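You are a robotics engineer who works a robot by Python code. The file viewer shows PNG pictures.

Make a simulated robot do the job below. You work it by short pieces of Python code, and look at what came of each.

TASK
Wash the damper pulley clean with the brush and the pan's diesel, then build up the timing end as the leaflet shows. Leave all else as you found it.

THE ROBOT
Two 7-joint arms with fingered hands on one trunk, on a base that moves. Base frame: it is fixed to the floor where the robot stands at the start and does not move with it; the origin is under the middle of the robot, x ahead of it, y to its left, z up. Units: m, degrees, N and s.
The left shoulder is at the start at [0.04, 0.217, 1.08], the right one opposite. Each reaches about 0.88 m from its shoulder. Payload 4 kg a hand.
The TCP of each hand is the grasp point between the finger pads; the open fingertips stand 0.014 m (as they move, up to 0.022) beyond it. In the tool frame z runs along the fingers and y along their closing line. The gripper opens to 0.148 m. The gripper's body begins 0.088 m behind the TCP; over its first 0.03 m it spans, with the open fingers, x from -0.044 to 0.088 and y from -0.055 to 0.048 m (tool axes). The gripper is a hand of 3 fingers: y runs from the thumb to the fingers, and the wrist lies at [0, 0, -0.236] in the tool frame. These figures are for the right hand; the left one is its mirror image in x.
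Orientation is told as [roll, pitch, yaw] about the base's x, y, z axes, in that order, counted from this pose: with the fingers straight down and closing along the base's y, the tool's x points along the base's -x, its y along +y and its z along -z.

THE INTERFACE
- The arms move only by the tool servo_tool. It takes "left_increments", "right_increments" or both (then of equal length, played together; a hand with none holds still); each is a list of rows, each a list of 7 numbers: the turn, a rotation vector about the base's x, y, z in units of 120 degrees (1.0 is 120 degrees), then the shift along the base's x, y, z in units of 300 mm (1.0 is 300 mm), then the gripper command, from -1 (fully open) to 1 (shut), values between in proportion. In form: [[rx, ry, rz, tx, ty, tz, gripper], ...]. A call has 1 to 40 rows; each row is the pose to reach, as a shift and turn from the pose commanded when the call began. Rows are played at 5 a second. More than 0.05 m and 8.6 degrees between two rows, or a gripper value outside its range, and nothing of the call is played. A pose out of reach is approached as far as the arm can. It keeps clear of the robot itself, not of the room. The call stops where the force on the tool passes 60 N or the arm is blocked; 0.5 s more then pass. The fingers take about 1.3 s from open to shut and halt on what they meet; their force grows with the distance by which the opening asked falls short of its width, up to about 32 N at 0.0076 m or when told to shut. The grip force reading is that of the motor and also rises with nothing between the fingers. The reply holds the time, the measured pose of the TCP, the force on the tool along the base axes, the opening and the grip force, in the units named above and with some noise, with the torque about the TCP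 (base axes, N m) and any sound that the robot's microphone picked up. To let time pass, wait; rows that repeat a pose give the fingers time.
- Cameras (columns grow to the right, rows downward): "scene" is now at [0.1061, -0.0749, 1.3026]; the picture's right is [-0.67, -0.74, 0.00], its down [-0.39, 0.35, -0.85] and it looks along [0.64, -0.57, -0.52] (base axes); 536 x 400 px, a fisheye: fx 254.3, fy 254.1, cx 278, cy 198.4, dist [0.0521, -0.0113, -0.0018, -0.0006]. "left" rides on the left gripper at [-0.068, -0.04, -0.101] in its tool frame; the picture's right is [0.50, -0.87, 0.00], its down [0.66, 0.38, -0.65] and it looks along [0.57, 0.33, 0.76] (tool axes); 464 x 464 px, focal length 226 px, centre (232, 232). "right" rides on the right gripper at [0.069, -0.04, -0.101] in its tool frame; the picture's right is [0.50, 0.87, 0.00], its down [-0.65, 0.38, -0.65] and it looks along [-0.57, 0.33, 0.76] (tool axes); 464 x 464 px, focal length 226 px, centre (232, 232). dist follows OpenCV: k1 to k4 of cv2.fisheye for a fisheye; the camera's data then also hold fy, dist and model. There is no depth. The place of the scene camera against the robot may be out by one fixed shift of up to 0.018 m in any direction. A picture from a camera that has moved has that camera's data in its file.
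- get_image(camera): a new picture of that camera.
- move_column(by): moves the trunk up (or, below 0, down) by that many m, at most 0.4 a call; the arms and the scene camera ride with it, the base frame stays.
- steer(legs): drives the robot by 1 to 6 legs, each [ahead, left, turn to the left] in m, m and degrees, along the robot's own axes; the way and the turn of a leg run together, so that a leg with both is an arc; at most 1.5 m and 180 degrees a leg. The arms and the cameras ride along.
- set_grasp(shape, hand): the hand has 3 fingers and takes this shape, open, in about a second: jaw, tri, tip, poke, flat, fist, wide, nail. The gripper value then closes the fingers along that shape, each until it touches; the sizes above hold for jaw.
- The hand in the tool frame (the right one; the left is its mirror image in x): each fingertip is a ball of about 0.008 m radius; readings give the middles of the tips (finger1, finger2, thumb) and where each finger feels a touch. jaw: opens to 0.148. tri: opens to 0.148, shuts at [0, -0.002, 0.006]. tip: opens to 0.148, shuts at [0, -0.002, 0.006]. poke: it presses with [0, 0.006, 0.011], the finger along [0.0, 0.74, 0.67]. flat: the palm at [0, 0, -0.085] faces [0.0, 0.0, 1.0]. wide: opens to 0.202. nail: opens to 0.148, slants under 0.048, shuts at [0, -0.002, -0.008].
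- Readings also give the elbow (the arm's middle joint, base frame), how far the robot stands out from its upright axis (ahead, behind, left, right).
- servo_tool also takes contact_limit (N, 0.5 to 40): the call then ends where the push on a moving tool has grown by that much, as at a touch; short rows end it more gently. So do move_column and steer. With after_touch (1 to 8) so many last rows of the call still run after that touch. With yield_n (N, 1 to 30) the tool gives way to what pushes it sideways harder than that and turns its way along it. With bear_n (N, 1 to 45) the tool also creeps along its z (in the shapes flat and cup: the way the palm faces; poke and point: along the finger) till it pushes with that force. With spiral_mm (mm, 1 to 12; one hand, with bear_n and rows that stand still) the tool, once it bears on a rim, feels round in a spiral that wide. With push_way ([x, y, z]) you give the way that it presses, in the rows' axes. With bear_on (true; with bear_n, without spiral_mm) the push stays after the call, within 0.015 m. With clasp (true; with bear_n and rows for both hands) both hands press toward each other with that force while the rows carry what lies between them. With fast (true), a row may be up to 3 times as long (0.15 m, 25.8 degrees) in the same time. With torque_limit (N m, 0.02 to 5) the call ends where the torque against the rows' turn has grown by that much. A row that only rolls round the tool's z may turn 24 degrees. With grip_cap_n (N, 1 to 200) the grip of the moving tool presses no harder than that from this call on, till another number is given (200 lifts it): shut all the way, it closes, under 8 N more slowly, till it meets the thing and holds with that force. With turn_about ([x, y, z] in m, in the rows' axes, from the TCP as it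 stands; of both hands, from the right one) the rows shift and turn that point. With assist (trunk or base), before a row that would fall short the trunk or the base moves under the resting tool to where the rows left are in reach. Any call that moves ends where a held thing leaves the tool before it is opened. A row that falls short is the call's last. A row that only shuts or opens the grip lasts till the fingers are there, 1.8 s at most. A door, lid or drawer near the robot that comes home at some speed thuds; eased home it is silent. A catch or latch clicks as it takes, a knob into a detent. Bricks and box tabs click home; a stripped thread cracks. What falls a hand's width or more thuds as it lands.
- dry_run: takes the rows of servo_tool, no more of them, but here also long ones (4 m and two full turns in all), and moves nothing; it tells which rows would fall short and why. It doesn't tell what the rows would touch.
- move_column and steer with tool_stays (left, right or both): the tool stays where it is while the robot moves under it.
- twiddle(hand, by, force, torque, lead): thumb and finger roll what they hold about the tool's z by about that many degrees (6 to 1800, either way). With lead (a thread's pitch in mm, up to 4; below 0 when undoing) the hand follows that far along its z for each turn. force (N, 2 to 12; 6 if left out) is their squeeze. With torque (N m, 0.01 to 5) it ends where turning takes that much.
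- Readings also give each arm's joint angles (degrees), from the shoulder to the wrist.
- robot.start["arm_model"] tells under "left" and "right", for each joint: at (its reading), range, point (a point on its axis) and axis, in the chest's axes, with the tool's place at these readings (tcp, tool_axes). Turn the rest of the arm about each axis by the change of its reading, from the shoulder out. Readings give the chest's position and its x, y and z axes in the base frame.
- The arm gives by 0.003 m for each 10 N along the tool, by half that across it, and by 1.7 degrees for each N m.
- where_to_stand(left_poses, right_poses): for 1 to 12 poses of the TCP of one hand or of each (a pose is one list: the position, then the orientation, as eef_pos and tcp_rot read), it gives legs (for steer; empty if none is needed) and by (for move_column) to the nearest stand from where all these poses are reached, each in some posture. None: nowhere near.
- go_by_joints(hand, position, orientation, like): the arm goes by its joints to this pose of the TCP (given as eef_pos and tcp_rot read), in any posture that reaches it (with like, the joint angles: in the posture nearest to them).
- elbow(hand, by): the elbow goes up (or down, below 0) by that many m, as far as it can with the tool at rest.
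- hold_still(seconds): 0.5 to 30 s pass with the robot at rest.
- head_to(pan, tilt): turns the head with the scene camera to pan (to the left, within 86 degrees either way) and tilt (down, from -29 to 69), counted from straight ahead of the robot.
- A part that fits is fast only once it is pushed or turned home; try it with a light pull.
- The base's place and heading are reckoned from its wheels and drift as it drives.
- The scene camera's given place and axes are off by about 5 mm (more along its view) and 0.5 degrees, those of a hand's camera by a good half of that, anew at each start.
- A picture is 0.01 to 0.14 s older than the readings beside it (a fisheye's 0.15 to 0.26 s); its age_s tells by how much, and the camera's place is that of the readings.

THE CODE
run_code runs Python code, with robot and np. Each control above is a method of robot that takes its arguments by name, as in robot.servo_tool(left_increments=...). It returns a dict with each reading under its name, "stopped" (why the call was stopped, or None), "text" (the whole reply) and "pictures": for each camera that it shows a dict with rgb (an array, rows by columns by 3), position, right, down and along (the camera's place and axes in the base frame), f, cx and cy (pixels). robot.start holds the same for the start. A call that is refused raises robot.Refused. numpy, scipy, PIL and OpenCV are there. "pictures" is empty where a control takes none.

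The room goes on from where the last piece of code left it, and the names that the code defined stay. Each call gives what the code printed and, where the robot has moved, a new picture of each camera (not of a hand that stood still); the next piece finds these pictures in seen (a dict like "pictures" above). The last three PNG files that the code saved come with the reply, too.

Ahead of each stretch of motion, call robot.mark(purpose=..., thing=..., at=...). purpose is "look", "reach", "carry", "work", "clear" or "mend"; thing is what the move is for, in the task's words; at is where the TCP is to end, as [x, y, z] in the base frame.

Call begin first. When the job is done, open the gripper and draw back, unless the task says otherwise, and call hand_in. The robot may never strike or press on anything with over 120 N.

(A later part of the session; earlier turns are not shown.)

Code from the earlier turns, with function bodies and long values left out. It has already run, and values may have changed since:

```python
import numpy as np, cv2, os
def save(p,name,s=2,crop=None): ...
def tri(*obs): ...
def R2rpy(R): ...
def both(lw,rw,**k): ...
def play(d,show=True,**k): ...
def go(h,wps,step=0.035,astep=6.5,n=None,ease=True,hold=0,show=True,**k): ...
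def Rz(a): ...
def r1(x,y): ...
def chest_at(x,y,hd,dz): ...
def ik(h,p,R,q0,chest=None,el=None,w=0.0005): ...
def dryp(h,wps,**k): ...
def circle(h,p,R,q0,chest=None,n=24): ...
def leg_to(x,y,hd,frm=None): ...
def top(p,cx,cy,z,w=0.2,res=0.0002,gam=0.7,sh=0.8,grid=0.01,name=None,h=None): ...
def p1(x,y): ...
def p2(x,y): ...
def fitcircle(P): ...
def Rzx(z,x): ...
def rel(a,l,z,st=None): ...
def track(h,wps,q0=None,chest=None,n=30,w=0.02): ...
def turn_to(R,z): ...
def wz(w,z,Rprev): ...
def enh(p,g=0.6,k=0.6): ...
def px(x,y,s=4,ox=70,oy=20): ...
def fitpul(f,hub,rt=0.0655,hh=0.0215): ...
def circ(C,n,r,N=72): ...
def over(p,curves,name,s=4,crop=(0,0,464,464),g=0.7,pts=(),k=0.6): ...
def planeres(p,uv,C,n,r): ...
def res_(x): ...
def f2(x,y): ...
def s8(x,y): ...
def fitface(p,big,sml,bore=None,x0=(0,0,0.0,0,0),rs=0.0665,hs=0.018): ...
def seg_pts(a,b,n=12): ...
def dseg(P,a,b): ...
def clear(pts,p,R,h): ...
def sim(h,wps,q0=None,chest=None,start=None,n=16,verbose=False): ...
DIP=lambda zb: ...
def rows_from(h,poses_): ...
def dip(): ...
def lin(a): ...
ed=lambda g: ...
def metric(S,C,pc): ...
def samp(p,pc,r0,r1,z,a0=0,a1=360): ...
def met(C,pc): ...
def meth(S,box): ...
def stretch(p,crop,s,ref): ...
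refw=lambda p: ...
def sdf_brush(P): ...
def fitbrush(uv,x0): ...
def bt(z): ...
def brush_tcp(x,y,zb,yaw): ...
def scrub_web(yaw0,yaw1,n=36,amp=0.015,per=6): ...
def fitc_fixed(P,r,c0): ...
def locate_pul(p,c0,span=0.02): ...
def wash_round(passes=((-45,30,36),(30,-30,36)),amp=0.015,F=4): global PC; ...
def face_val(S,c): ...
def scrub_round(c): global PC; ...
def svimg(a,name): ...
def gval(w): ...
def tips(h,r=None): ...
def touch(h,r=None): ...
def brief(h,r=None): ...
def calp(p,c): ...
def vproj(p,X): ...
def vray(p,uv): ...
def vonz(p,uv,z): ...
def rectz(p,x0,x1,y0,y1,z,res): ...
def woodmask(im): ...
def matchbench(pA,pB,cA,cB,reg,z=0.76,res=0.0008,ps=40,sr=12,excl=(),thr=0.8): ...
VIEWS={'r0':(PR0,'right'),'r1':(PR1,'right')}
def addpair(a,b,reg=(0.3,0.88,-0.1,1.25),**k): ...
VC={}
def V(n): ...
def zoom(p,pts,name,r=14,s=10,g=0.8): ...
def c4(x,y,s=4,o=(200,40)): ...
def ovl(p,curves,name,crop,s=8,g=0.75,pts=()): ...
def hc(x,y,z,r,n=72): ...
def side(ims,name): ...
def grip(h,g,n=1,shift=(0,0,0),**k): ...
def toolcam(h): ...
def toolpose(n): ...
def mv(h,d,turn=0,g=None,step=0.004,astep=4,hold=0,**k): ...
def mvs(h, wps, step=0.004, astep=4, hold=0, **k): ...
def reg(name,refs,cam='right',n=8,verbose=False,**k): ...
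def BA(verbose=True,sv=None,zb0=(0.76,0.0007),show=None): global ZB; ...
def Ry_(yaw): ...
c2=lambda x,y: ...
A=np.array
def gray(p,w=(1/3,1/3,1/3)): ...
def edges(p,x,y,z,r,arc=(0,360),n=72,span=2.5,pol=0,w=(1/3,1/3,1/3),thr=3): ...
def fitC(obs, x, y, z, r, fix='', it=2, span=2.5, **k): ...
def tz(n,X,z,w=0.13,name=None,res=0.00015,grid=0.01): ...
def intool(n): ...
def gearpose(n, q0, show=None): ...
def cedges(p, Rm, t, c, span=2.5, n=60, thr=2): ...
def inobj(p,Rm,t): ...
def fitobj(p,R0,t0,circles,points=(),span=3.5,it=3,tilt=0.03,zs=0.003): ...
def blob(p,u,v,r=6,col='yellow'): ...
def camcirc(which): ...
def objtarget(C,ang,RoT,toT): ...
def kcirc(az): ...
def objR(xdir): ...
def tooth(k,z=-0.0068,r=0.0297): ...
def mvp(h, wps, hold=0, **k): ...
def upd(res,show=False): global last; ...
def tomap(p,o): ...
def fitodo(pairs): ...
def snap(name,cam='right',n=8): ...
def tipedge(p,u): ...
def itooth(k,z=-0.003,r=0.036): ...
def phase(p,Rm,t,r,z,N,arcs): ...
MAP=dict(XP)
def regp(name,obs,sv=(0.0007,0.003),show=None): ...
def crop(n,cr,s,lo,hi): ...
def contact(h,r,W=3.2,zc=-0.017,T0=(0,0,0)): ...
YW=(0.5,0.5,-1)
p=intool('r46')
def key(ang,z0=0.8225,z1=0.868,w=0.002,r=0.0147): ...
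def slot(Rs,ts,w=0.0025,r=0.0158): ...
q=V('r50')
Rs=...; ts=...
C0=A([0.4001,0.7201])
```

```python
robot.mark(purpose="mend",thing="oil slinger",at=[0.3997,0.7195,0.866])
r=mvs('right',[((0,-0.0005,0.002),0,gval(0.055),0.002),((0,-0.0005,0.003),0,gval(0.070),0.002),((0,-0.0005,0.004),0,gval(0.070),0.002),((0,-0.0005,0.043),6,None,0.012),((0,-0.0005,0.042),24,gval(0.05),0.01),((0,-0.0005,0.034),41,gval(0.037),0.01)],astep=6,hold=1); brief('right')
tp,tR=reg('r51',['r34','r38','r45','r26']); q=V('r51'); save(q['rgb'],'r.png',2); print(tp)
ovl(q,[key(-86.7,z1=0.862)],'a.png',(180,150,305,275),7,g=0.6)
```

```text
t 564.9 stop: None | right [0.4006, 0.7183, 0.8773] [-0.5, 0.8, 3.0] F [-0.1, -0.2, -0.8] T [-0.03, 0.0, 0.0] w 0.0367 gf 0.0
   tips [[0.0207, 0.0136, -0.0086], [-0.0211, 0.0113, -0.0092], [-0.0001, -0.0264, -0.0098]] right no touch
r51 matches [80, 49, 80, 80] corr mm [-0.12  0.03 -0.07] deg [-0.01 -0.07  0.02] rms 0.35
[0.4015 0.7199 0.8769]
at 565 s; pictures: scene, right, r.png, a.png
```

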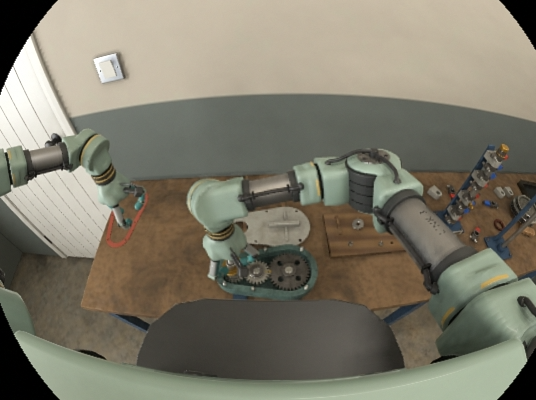

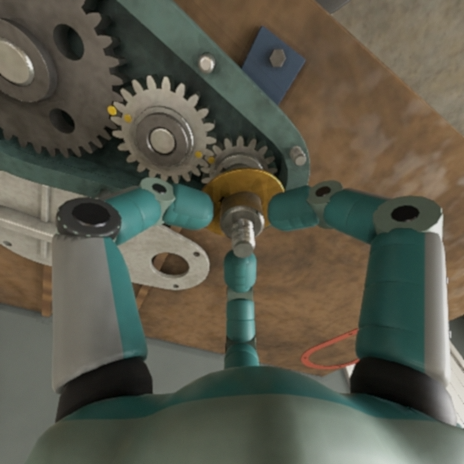

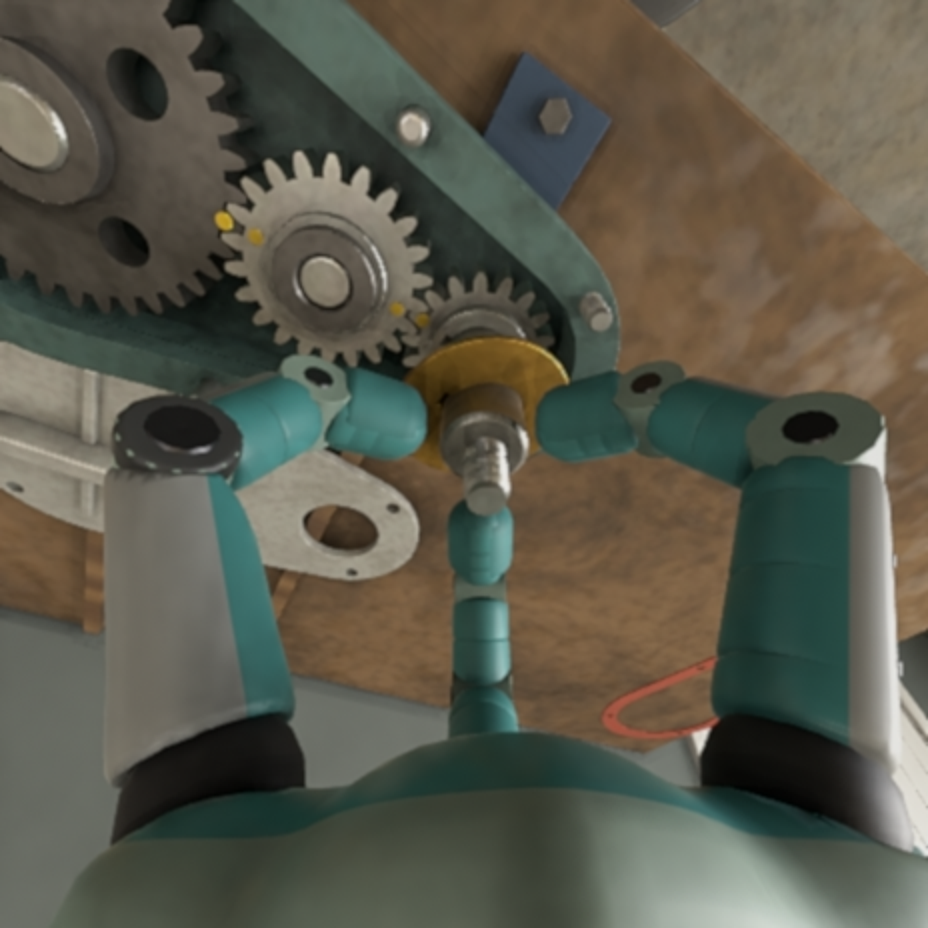

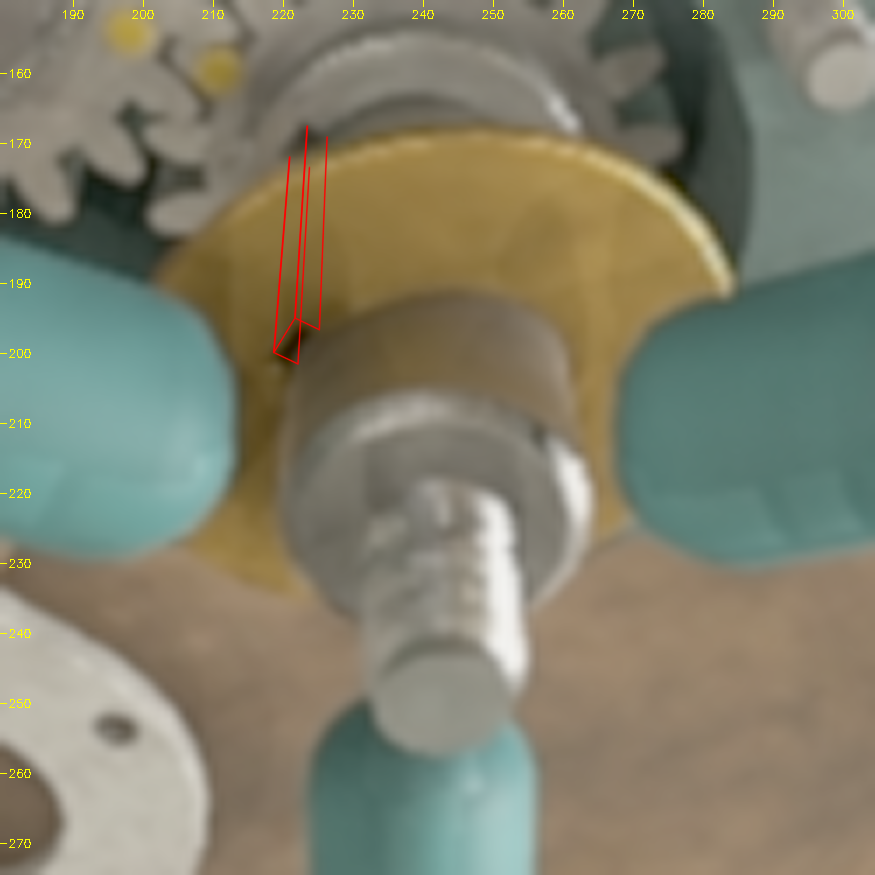

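```python
import inspect
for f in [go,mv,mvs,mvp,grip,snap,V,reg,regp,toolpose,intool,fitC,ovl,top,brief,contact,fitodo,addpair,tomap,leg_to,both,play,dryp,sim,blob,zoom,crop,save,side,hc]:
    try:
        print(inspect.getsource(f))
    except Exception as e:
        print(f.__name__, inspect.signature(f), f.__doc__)
```

```text
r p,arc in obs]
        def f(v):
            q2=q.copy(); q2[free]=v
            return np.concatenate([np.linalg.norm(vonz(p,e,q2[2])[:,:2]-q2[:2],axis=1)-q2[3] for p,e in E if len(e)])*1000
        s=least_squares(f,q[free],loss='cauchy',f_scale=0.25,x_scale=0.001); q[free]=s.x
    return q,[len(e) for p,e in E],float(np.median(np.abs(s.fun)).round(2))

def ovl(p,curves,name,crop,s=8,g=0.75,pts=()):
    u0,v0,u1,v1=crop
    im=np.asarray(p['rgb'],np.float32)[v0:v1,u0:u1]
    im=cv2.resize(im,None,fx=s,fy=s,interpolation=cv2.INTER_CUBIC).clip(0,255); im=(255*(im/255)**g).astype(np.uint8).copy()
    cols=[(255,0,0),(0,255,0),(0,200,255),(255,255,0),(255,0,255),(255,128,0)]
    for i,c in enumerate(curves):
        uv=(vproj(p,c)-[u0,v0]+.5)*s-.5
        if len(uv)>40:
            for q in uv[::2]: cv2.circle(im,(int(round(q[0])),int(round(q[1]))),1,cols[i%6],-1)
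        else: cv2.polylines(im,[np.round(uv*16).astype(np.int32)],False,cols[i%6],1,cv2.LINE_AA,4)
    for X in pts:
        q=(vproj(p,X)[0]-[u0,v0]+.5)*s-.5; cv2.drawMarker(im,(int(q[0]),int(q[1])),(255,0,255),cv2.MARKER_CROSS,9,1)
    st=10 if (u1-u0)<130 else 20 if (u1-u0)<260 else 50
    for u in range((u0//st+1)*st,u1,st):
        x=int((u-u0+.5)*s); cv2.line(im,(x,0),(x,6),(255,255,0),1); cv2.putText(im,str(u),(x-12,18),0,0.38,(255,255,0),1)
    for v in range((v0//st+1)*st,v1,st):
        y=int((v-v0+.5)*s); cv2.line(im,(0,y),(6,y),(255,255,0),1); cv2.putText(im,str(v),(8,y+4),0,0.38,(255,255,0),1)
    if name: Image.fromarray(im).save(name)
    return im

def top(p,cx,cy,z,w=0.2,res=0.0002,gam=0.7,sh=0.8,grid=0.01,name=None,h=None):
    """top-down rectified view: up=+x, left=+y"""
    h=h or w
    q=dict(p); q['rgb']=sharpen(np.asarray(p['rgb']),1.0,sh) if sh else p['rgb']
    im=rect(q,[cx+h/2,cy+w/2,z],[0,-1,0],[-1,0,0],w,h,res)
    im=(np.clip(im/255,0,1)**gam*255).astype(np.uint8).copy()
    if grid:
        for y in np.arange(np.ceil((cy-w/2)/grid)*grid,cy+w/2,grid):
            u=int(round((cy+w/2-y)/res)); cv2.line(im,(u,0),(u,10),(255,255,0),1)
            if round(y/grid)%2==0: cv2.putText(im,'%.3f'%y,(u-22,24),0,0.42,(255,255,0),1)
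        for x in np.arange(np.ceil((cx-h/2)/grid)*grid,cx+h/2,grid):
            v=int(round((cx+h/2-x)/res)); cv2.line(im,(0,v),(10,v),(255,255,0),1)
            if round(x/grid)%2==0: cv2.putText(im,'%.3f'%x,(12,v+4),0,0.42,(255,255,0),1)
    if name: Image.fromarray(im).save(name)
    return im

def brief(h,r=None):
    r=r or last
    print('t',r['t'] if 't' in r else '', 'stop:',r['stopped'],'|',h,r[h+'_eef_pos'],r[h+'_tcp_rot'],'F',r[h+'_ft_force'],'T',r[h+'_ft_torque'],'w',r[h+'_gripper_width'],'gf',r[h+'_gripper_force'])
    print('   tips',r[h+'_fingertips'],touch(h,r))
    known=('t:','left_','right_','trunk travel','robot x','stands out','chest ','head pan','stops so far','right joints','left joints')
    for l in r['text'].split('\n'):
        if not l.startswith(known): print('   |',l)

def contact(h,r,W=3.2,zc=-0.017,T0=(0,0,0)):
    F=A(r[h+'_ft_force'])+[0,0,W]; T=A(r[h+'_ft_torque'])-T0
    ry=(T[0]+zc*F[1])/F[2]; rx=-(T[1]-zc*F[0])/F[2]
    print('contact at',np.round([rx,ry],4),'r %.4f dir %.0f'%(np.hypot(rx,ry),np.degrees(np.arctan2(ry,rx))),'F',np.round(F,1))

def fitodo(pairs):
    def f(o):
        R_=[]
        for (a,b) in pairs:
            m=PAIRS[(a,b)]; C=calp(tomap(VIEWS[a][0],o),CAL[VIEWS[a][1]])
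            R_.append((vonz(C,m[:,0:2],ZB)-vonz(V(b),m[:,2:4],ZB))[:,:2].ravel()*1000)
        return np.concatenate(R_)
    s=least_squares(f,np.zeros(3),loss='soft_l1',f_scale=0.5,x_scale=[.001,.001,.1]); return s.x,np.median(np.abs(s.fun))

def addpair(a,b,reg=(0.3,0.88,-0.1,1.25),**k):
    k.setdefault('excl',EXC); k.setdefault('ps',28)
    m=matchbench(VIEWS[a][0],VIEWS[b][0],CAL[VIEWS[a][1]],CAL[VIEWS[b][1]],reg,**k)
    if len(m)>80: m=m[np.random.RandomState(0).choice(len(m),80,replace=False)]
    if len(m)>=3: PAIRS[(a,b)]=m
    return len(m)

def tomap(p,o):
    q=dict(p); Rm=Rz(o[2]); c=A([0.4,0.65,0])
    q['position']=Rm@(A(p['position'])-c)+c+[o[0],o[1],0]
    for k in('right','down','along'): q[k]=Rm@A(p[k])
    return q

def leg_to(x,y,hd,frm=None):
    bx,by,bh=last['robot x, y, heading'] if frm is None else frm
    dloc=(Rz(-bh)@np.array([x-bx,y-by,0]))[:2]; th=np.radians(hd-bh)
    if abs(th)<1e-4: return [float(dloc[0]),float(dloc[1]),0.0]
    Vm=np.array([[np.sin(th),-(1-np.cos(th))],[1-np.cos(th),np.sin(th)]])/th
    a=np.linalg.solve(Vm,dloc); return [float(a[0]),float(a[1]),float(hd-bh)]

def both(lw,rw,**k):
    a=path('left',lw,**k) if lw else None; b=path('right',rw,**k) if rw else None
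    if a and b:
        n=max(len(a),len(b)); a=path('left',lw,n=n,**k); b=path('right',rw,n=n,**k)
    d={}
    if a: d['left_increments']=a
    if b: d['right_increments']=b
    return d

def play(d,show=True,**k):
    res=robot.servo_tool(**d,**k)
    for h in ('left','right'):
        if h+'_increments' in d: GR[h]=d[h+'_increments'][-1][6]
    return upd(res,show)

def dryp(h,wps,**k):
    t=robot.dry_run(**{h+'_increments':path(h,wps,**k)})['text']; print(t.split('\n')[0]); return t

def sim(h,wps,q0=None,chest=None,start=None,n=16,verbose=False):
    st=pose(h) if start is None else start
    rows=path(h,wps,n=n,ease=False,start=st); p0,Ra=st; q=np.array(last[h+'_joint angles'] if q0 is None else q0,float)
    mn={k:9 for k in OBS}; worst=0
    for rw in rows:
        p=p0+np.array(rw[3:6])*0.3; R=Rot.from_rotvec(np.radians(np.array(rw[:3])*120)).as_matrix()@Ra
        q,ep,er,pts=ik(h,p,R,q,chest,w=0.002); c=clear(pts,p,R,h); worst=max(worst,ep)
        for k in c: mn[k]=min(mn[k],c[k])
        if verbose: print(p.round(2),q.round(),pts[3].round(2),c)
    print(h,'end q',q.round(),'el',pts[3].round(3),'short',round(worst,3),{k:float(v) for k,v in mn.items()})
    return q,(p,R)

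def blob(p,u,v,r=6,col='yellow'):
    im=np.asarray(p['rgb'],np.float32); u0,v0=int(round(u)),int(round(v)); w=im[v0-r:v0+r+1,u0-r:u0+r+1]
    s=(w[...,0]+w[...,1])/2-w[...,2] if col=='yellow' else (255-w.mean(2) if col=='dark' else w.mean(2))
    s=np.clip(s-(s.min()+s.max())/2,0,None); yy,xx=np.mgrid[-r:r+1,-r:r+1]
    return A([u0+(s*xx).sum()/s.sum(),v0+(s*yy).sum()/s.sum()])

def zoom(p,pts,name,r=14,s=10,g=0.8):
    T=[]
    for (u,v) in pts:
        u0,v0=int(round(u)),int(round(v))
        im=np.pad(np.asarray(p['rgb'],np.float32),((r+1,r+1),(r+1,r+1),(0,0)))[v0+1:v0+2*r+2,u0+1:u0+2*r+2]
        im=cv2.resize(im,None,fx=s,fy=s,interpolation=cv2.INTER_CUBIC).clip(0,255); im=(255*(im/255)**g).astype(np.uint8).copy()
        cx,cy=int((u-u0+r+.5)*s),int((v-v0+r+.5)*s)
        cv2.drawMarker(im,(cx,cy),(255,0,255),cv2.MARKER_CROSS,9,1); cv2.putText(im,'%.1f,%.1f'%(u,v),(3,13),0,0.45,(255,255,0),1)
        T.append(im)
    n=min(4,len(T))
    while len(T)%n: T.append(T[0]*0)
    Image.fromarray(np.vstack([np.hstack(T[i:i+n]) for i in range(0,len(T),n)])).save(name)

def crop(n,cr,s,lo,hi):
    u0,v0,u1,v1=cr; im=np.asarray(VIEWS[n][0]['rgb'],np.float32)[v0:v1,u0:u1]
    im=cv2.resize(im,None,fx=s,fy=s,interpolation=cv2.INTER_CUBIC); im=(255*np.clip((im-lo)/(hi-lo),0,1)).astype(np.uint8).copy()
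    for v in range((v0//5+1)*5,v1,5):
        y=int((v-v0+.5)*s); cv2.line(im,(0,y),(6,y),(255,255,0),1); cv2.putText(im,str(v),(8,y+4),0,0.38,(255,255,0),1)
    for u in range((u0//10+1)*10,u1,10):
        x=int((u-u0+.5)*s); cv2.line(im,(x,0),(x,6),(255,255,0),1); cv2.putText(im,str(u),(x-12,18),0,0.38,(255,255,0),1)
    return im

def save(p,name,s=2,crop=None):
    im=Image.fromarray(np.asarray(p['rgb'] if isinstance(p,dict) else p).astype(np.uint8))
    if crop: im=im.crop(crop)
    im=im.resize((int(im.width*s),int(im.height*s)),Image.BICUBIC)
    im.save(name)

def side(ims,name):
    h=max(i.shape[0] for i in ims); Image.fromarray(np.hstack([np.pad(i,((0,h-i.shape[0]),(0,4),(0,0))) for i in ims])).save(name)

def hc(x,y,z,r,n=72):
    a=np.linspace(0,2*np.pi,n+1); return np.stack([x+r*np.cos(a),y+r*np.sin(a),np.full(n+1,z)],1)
at 565 s; pictures: none, as the robot has not moved
```

```python
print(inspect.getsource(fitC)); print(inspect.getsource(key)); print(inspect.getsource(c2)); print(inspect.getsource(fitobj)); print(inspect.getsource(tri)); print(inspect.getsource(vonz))
print(list(VIEWS.keys())); print(MAP)
p=robot.get_image('right'); 
print(type(p), p.keys() if isinstance(p,dict) else '')
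brief('right')
```

```text
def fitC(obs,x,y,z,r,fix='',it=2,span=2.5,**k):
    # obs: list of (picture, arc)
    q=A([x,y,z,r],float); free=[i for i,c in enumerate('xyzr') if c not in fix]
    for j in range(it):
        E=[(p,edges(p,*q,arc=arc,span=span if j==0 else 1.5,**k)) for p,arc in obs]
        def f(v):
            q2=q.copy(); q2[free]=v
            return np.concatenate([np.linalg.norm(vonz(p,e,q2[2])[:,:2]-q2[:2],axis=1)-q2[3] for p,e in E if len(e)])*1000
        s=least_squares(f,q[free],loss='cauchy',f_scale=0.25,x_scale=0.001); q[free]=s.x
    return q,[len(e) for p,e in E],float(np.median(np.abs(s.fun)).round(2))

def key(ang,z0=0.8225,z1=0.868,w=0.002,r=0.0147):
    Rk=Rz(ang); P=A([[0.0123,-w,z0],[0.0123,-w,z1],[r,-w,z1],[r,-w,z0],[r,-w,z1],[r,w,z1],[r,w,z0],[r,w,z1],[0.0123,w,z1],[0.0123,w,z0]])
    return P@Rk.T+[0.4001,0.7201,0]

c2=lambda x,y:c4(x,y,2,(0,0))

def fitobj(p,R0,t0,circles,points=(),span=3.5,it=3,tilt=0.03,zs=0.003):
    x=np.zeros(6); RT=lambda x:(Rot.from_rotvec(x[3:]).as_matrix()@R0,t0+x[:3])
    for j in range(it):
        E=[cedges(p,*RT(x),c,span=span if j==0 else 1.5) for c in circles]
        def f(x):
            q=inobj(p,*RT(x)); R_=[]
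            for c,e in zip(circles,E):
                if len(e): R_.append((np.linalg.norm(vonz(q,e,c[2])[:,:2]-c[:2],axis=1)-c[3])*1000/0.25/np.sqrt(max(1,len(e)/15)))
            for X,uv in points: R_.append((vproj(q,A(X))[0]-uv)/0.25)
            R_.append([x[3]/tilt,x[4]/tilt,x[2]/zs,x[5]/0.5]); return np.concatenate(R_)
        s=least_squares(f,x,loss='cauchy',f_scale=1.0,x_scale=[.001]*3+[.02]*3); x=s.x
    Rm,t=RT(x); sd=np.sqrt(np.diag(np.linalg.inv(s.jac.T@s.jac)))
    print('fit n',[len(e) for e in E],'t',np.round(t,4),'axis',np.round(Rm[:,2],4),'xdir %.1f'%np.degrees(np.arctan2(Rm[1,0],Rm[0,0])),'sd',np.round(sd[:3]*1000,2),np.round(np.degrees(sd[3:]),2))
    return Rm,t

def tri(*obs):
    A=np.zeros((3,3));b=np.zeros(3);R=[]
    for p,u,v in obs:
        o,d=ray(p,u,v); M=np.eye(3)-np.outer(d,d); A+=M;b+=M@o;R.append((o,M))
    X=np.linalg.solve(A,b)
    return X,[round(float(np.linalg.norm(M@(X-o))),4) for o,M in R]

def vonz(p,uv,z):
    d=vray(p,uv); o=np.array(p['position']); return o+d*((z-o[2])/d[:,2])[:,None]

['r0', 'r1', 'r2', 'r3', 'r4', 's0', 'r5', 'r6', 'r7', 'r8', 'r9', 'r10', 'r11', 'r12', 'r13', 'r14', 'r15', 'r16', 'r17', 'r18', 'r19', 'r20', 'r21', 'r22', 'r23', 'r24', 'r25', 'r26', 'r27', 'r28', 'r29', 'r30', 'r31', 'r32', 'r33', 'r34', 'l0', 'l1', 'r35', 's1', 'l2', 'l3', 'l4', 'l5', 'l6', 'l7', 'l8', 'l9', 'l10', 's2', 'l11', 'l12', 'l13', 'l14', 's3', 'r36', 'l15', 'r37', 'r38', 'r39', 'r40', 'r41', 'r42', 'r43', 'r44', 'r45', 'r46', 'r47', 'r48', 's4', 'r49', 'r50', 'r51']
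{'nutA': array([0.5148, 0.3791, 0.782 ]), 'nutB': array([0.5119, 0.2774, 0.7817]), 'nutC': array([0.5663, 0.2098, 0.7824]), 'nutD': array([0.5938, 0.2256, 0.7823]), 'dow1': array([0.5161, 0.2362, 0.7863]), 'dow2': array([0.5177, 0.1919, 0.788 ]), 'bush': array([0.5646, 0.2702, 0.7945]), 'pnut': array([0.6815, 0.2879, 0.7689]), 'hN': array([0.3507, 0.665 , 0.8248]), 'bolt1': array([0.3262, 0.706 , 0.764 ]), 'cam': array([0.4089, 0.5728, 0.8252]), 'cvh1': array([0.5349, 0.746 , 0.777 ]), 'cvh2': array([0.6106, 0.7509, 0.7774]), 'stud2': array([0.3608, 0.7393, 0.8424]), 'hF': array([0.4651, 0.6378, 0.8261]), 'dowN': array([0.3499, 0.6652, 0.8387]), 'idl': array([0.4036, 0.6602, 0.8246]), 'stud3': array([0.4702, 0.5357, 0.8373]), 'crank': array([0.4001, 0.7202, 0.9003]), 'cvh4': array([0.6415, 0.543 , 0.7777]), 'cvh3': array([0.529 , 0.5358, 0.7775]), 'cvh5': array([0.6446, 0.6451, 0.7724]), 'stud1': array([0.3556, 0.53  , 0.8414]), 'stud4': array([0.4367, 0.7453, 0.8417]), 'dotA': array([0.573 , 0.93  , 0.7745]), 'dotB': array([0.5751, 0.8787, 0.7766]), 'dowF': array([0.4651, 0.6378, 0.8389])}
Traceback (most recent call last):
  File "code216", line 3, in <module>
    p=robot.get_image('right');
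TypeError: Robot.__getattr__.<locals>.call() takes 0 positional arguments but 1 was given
at 565 s; pictures: none, as the robot has not moved
```

```python
snap('r52','right'); save(VIEWS['r52'][0],'a.png',2)
snap('s5','scene'); save(VIEWS['s5'][0],'b.png',2)
brief('right')
```

```text
t 564.9 stop: None | right [0.4006, 0.7183, 0.8773] [-0.5, 0.8, 3.0] F [-0.1, -0.2, -0.8] T [-0.03, 0.0, 0.0] w 0.0367 gf 0.0
   tips [[0.0207, 0.0136, -0.0086], [-0.0211, 0.0113, -0.0092], [-0.0001, -0.0264, -0.0098]] right no touch
at 565 s; pictures: a.png, b.png
```

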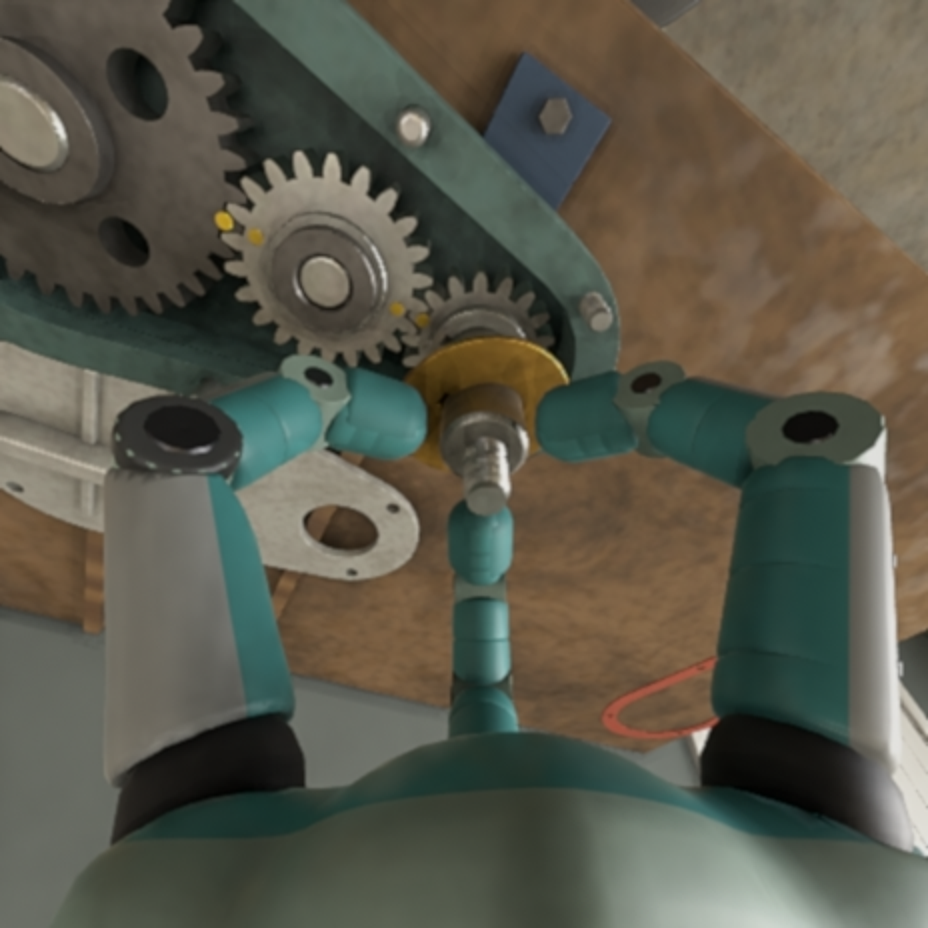

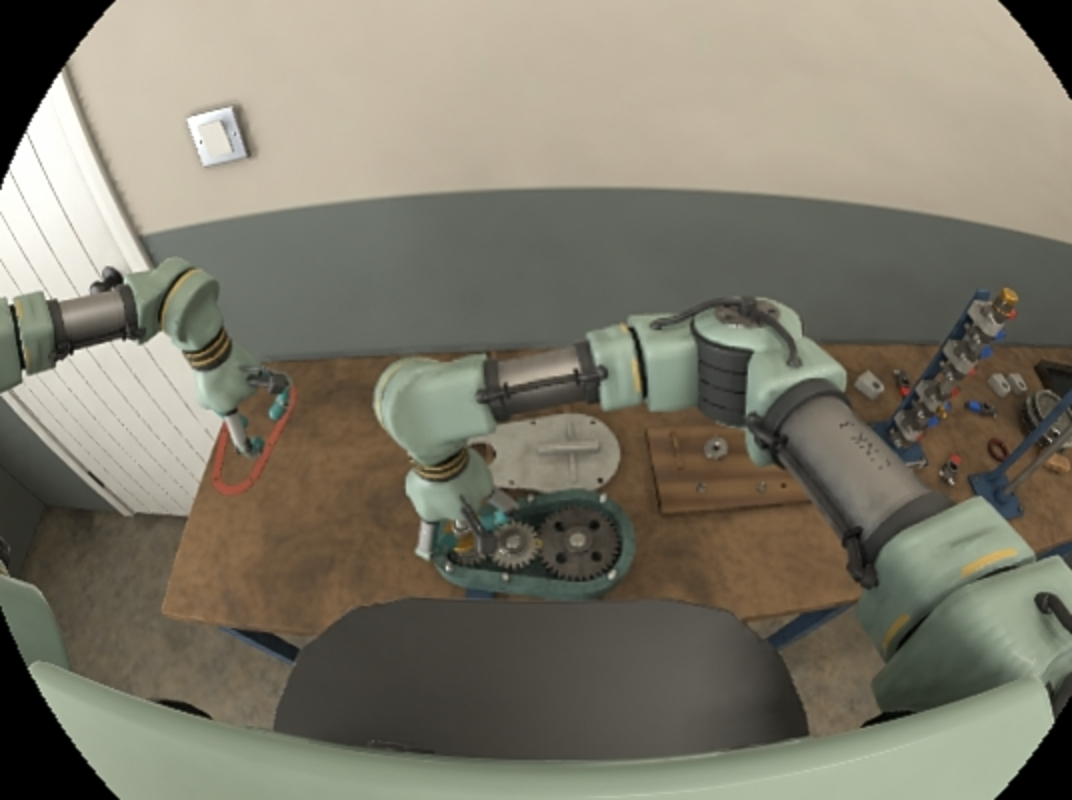

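```python
robot.mark(purpose='work',thing='oil slinger',at=[0.3993,0.7185,0.864])
r=mvs('right',[((-0.0012,0.0002,-0.006),0,None,0.006),((-0.0012,0.0002,-0.016),0,None,0.002)],contact_limit=2.5)
brief('right'); contact('right',r,W=0.8,zc=0,T0=(-0.03,0,0))
snap('r53','right'); im=ovl(V('r53'),[hc(0.4001,0.7201,0.864,0.0284)],'a.png',(180,140,310,280),s=7)
```

```text
t 567.0 stop: stopped in row 7 (right hand): the force on the tool changed by as much as was asked; the commanded pose now lies on the row's line, as far along as the tool got | right [0.3991, 0.7208, 0.8634] [-0.4, 0.8, 3.0] F [-0.2, 0.2, 2.1] T [0.0, -0.02, 0.04] w 0.0368 gf 0.0
   tips [[0.0225, 0.0132, -0.0083], [-0.0229, 0.0131, -0.008], [0.0004, -0.027, -0.0078]] right_touch: [-, -, [0.0, -0.0273, -0.0004]]
   | stopped in row 7 (right hand): the force on the tool changed by as much as was asked; the commanded pose now lies on the row's line, as far along as the tool got
contact at [0.0069 0.0103] r 0.0124 dir 56 F [-0.2  0.2  2.9]
at 567 s; pictures: scene, right, a.png
```

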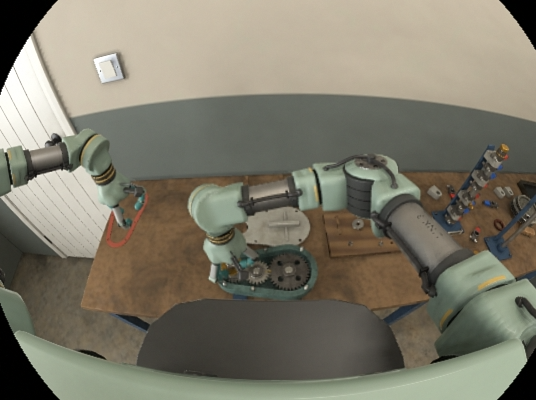

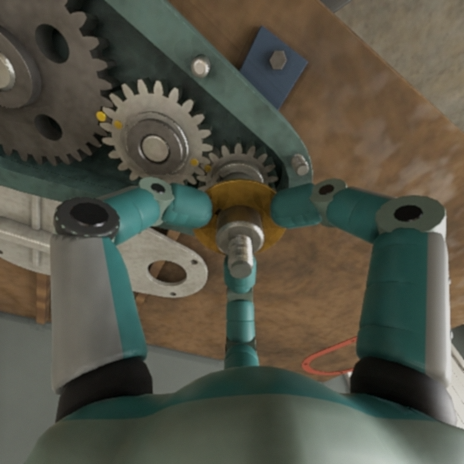

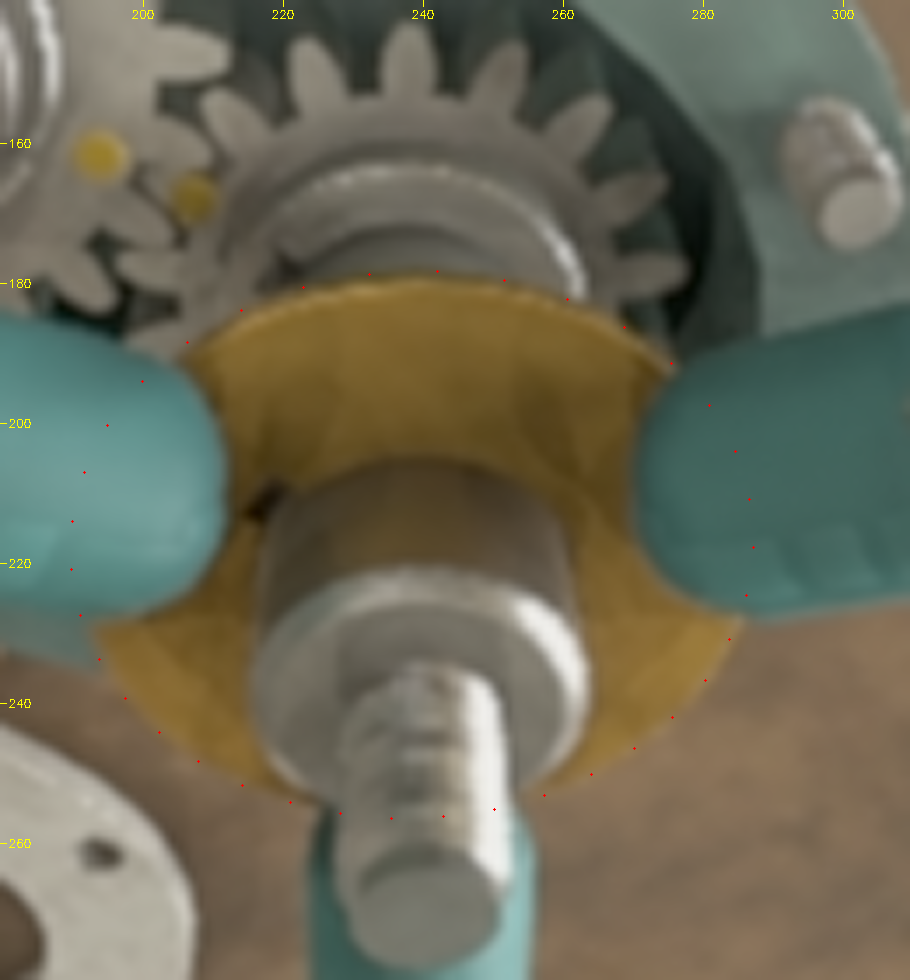

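```python
tp,tR=reg('r53',['r26','r5','r4','r12','r34','r45']); print(tp,R2rpy(tR))
p=V('r53')
print(fitC([(p,(170,260))],0.4001,0.7201,0.8795,0.0125,fix='zr'))
q=fitC([(p,(175,250)),(p,(-30,-5)),(p,(70,100))],0.4001,0.7201,0.8635,0.0284,fix='r',w=YW); print(q)
for uv in [(217.5,211.5),(215,212.5),(219,208.5),(218,214.5),(221,209.5)]:
    X=vonz(p,A([uv]),0.8635)[0]; d=X[:2]-[0.4001,0.7201]; print(uv,np.round(np.linalg.norm(d),4),np.round(np.degrees(np.arctan2(d[1],d[0])),1))
ovl(p,[key(-86.7,0.8225,0.8625)],'a.png',(200,170,245,230),s=16,g=0.7)
ovl(p,[],'b.png',(200,170,245,230),s=16,g=0.7)
```

```text
r53 matches [80, 80, 80, 80, 80, 80] corr mm [-0.23  0.18  0.99] deg [ 0.03 -0.1   0.06] rms 0.38
[0.4002 0.7207 0.8639] [-0.4483  0.8492  3.0147]
(array([0.3999, 0.7194, 0.8795, 0.0125]), [72], 0.08)
(array([0.4015, 0.7207, 0.8624, 0.0284]), [72, 72, 72], 0.11)
(217.5, 211.5) 0.0144 -88.3
(215, 212.5) 0.0153 -83.4
(219, 208.5) 0.0148 -96.9
(218, 214.5) 0.0132 -81.1
(221, 209.5) 0.0135 -97.7
at 567 s; pictures: a.png, b.png
```

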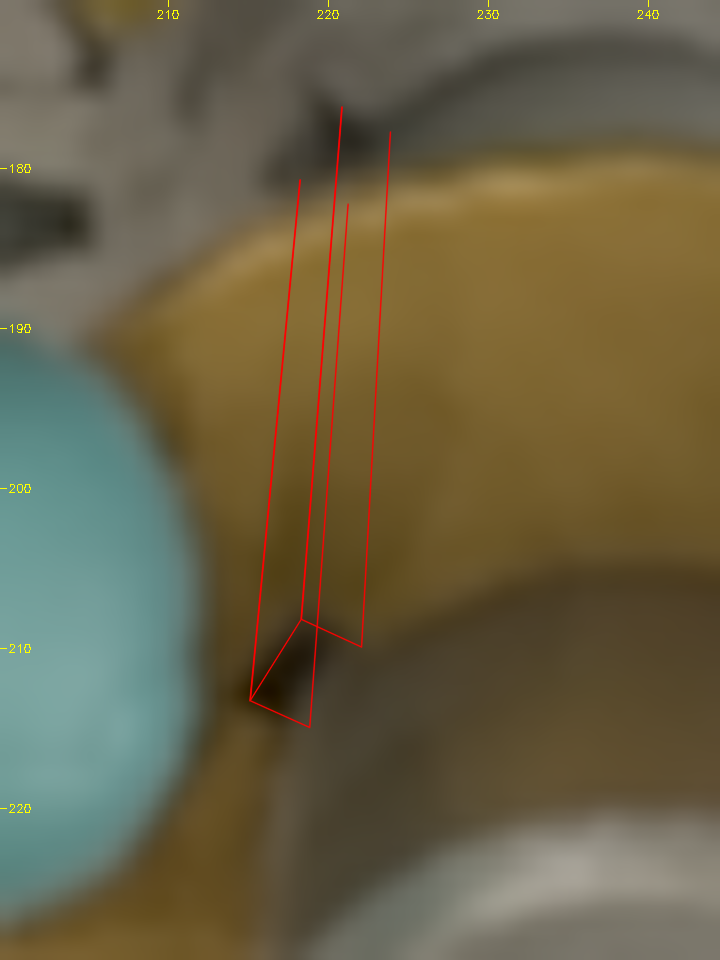

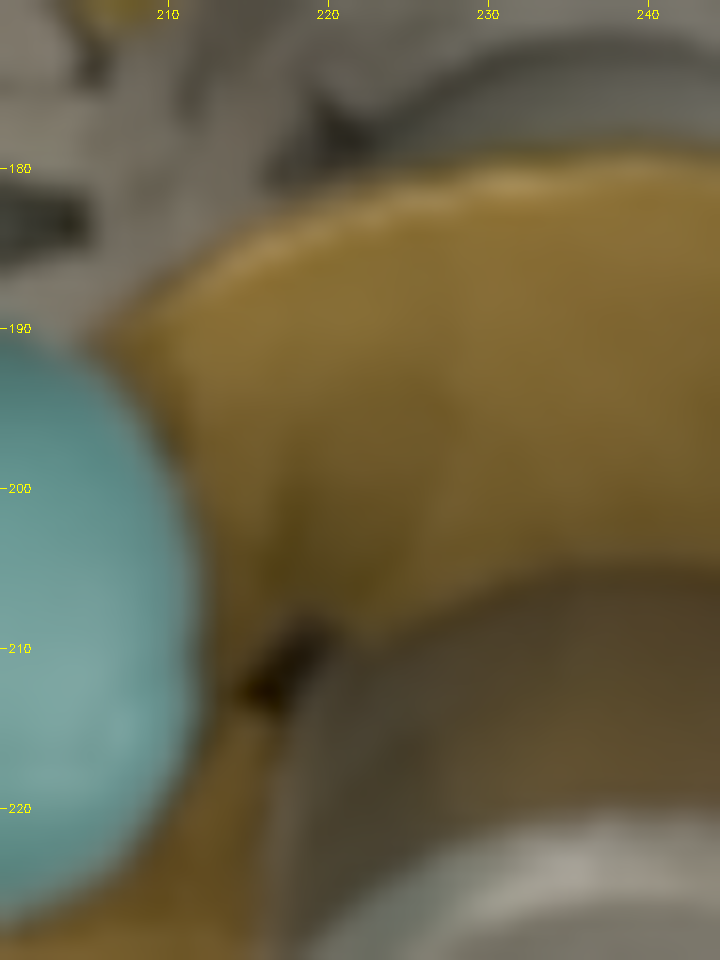

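```python
r=mvs('right',[((0,-0.0005,0),5,None,0.002),((0,-0.0005,0),-4,None,0.002)],astep=1.0,bear_n=3)
brief('right')
snap('r54','right'); im=ovl(V('r54'),[hc(0.4001,0.7201,0.864,0.0284)],'a.png',(180,140,310,280),s=7)
```

```text
t 570.2 stop: None | right [0.3994, 0.7191, 0.8627] [-0.3, 0.7, -0.9] F [1.3, -0.2, 3.5] T [-0.05, 0.0, 0.04] w 0.0374 gf 0.0
   tips [[0.0225, 0.0132, -0.0083], [-0.0229, 0.0131, -0.008], [0.0006, -0.0258, -0.0079]] right_touch: [-, [-0.0197, 0.0101, 0.0002], [0.0005, -0.0244, 0.0002]]
at 570 s; pictures: scene, right, a.png
```

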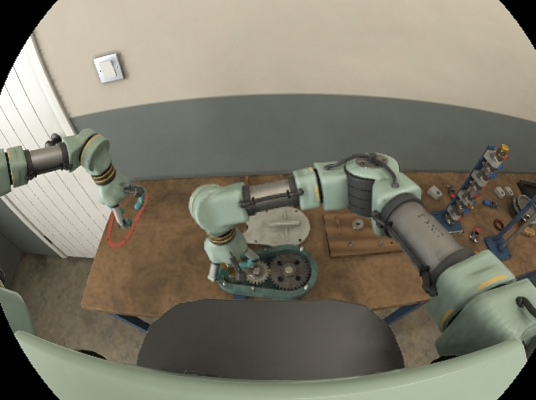

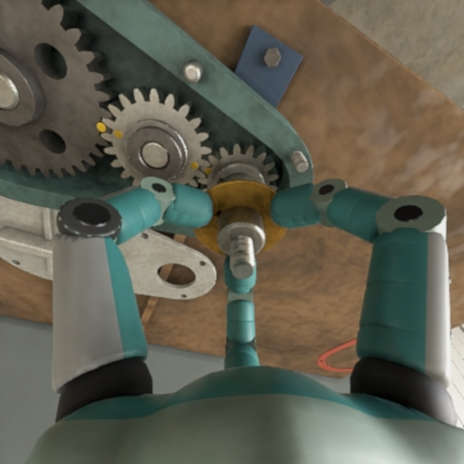

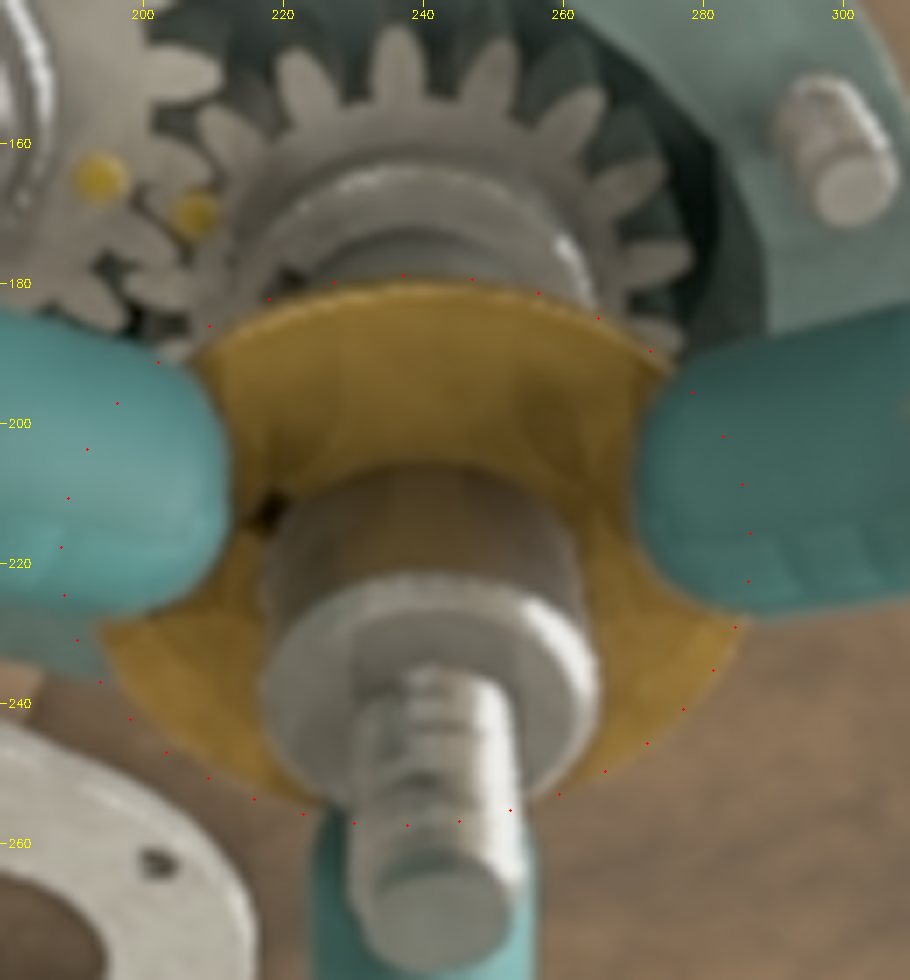

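```python
tp,tR=reg('r54',['r26','r5','r4','r12','r34','r45']); print(tp,R2rpy(tR))
ims=[]
for n in ['r53','r54']:
    ims.append(top(V(n),0.4001,0.7141,0.8632,w=0.05,res=0.0001,gam=0.6,sh=1.0,grid=0.005))
side(ims,'a.png')
ims=[]
for n in ['r34','r45','r46','r47','r48']:
    p=V(n); print(n,np.round(p['position'],3))
    uv=vproj(p,A([0.4009,0.7065,0.85]))[0]; u,v=int(uv[0]),int(uv[1])
    if 30<u<430 and 30<v<430: ims.append(ovl(p,[key(-86.7,0.8225,0.8625)],None,(u-22,v-28,u+22,v+28),s=8,g=0.7))
side(ims,'b.png')
```

```text
r54 matches [80, 80, 80, 80, 80, 80] corr mm [-1.49  0.16 -0.78] deg [-0.03 -0.1  -0.09] rms 0.36
[0.4001 0.7198 0.8639] [-0.2835  0.7067 -0.8619]
r34 [0.326 0.629 0.974]
r45 [0.318 0.72  0.991]
r46 [0.319 0.718 0.983]
r47 [0.319 0.718 0.951]
r48 [0.321 0.722 0.943]
at 570 s; pictures: a.png, b.png
```

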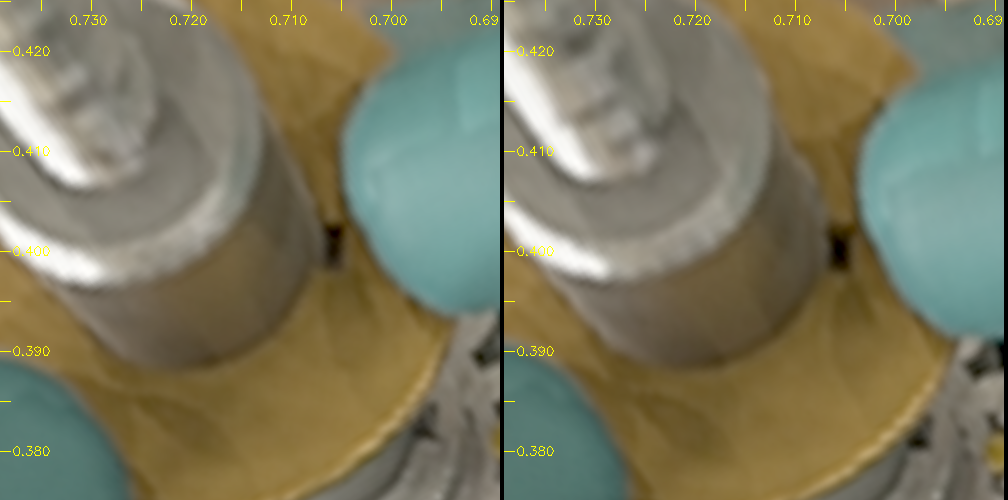

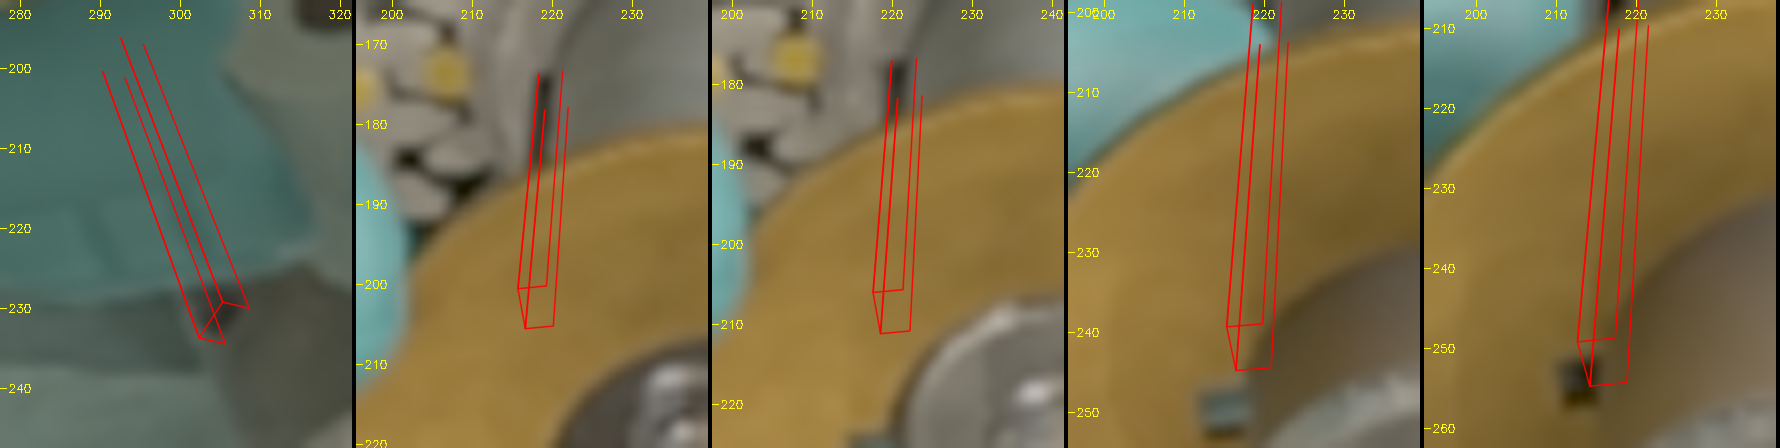

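```python
ims=[]
for n in ['r51','r52','r53','r54']:
    if n not in VC: reg(n,['r26','r5','r4','r12','r34','r45'])
    im=top(V(n),0.4001,0.7201,0.8635,w=0.07,res=0.00015,gam=0.8,sh=1.0,grid=0.005)
    g=im.astype(np.float32); g=np.clip((g-60)*2.0,0,255).astype(np.uint8); ims.append(g)
side(ims,'a.png')
```

```text
r52 matches [80, 80, 80, 80, 80, 80] corr mm [-0.22 -0.16 -0.1 ] deg [-0.05 -0.06  0.04] rms 0.43
at 570 s; pictures: a.png
```

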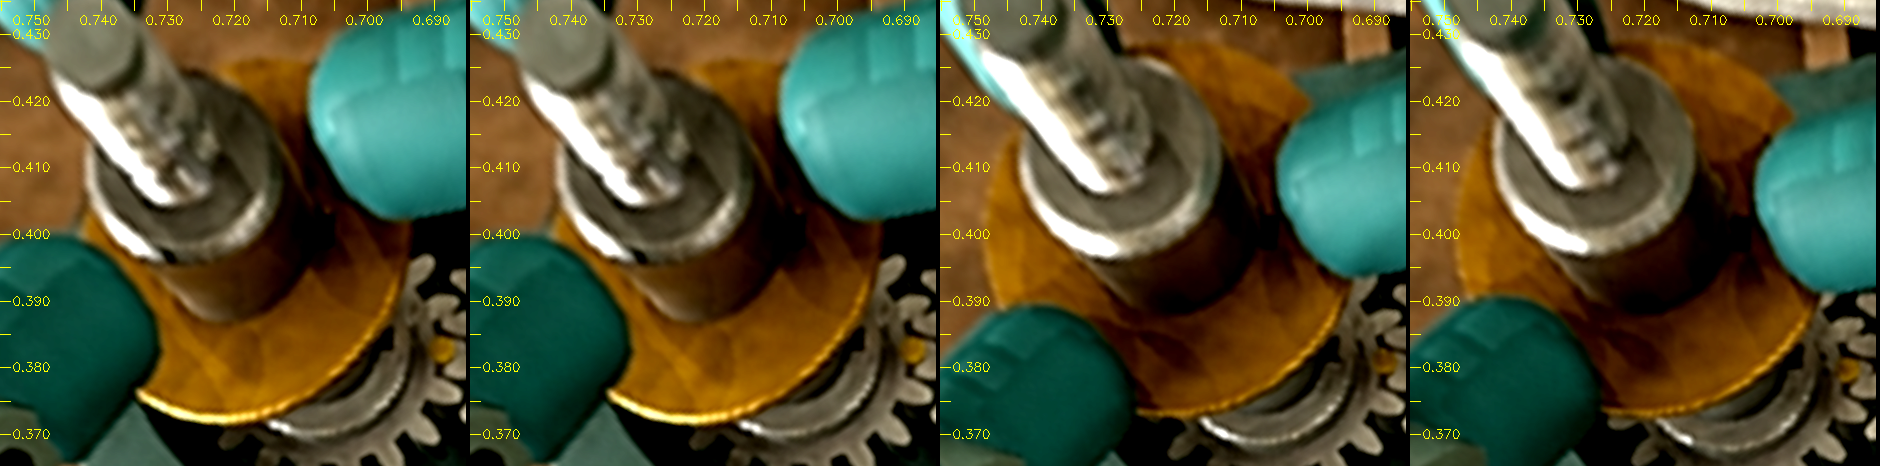

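```python
r=mvs('right',[((0,0,0),11,None,0.002)],astep=0.9,bear_n=4)
brief('right')
tp,tR=reg('r55',['r26','r5','r4','r12','r34','r45']); print(tp,R2rpy(tR))
ims=[]
for n in ['r54','r55']:
    ims.append(top(V(n),0.4001,0.7141,0.8635,w=0.05,res=0.0001,gam=0.6,sh=1.0,grid=0.005))
side(ims,'a.png')
```

```text
t 573.1 stop: None | right [0.3998, 0.7184, 0.862] [-0.3, 0.6, 9.7] F [-0.1, 0.4, 0.3] T [0.04, 0.01, -0.02] w 0.0378 gf 0.0
   tips [[0.0225, 0.0132, -0.0083], [-0.0229, 0.0131, -0.008], [-0.0001, -0.0272, -0.0082]] right no touch
r55 matches [77, 80, 80, 80, 80, 80] corr mm [ 0.4  -0.09  0.45] deg [ 0.15 -0.08  0.16] rms 0.32
[0.4002 0.7193 0.8618] [-0.2087  0.7407  9.6186]
at 573 s; pictures: scene, right, a.png
```

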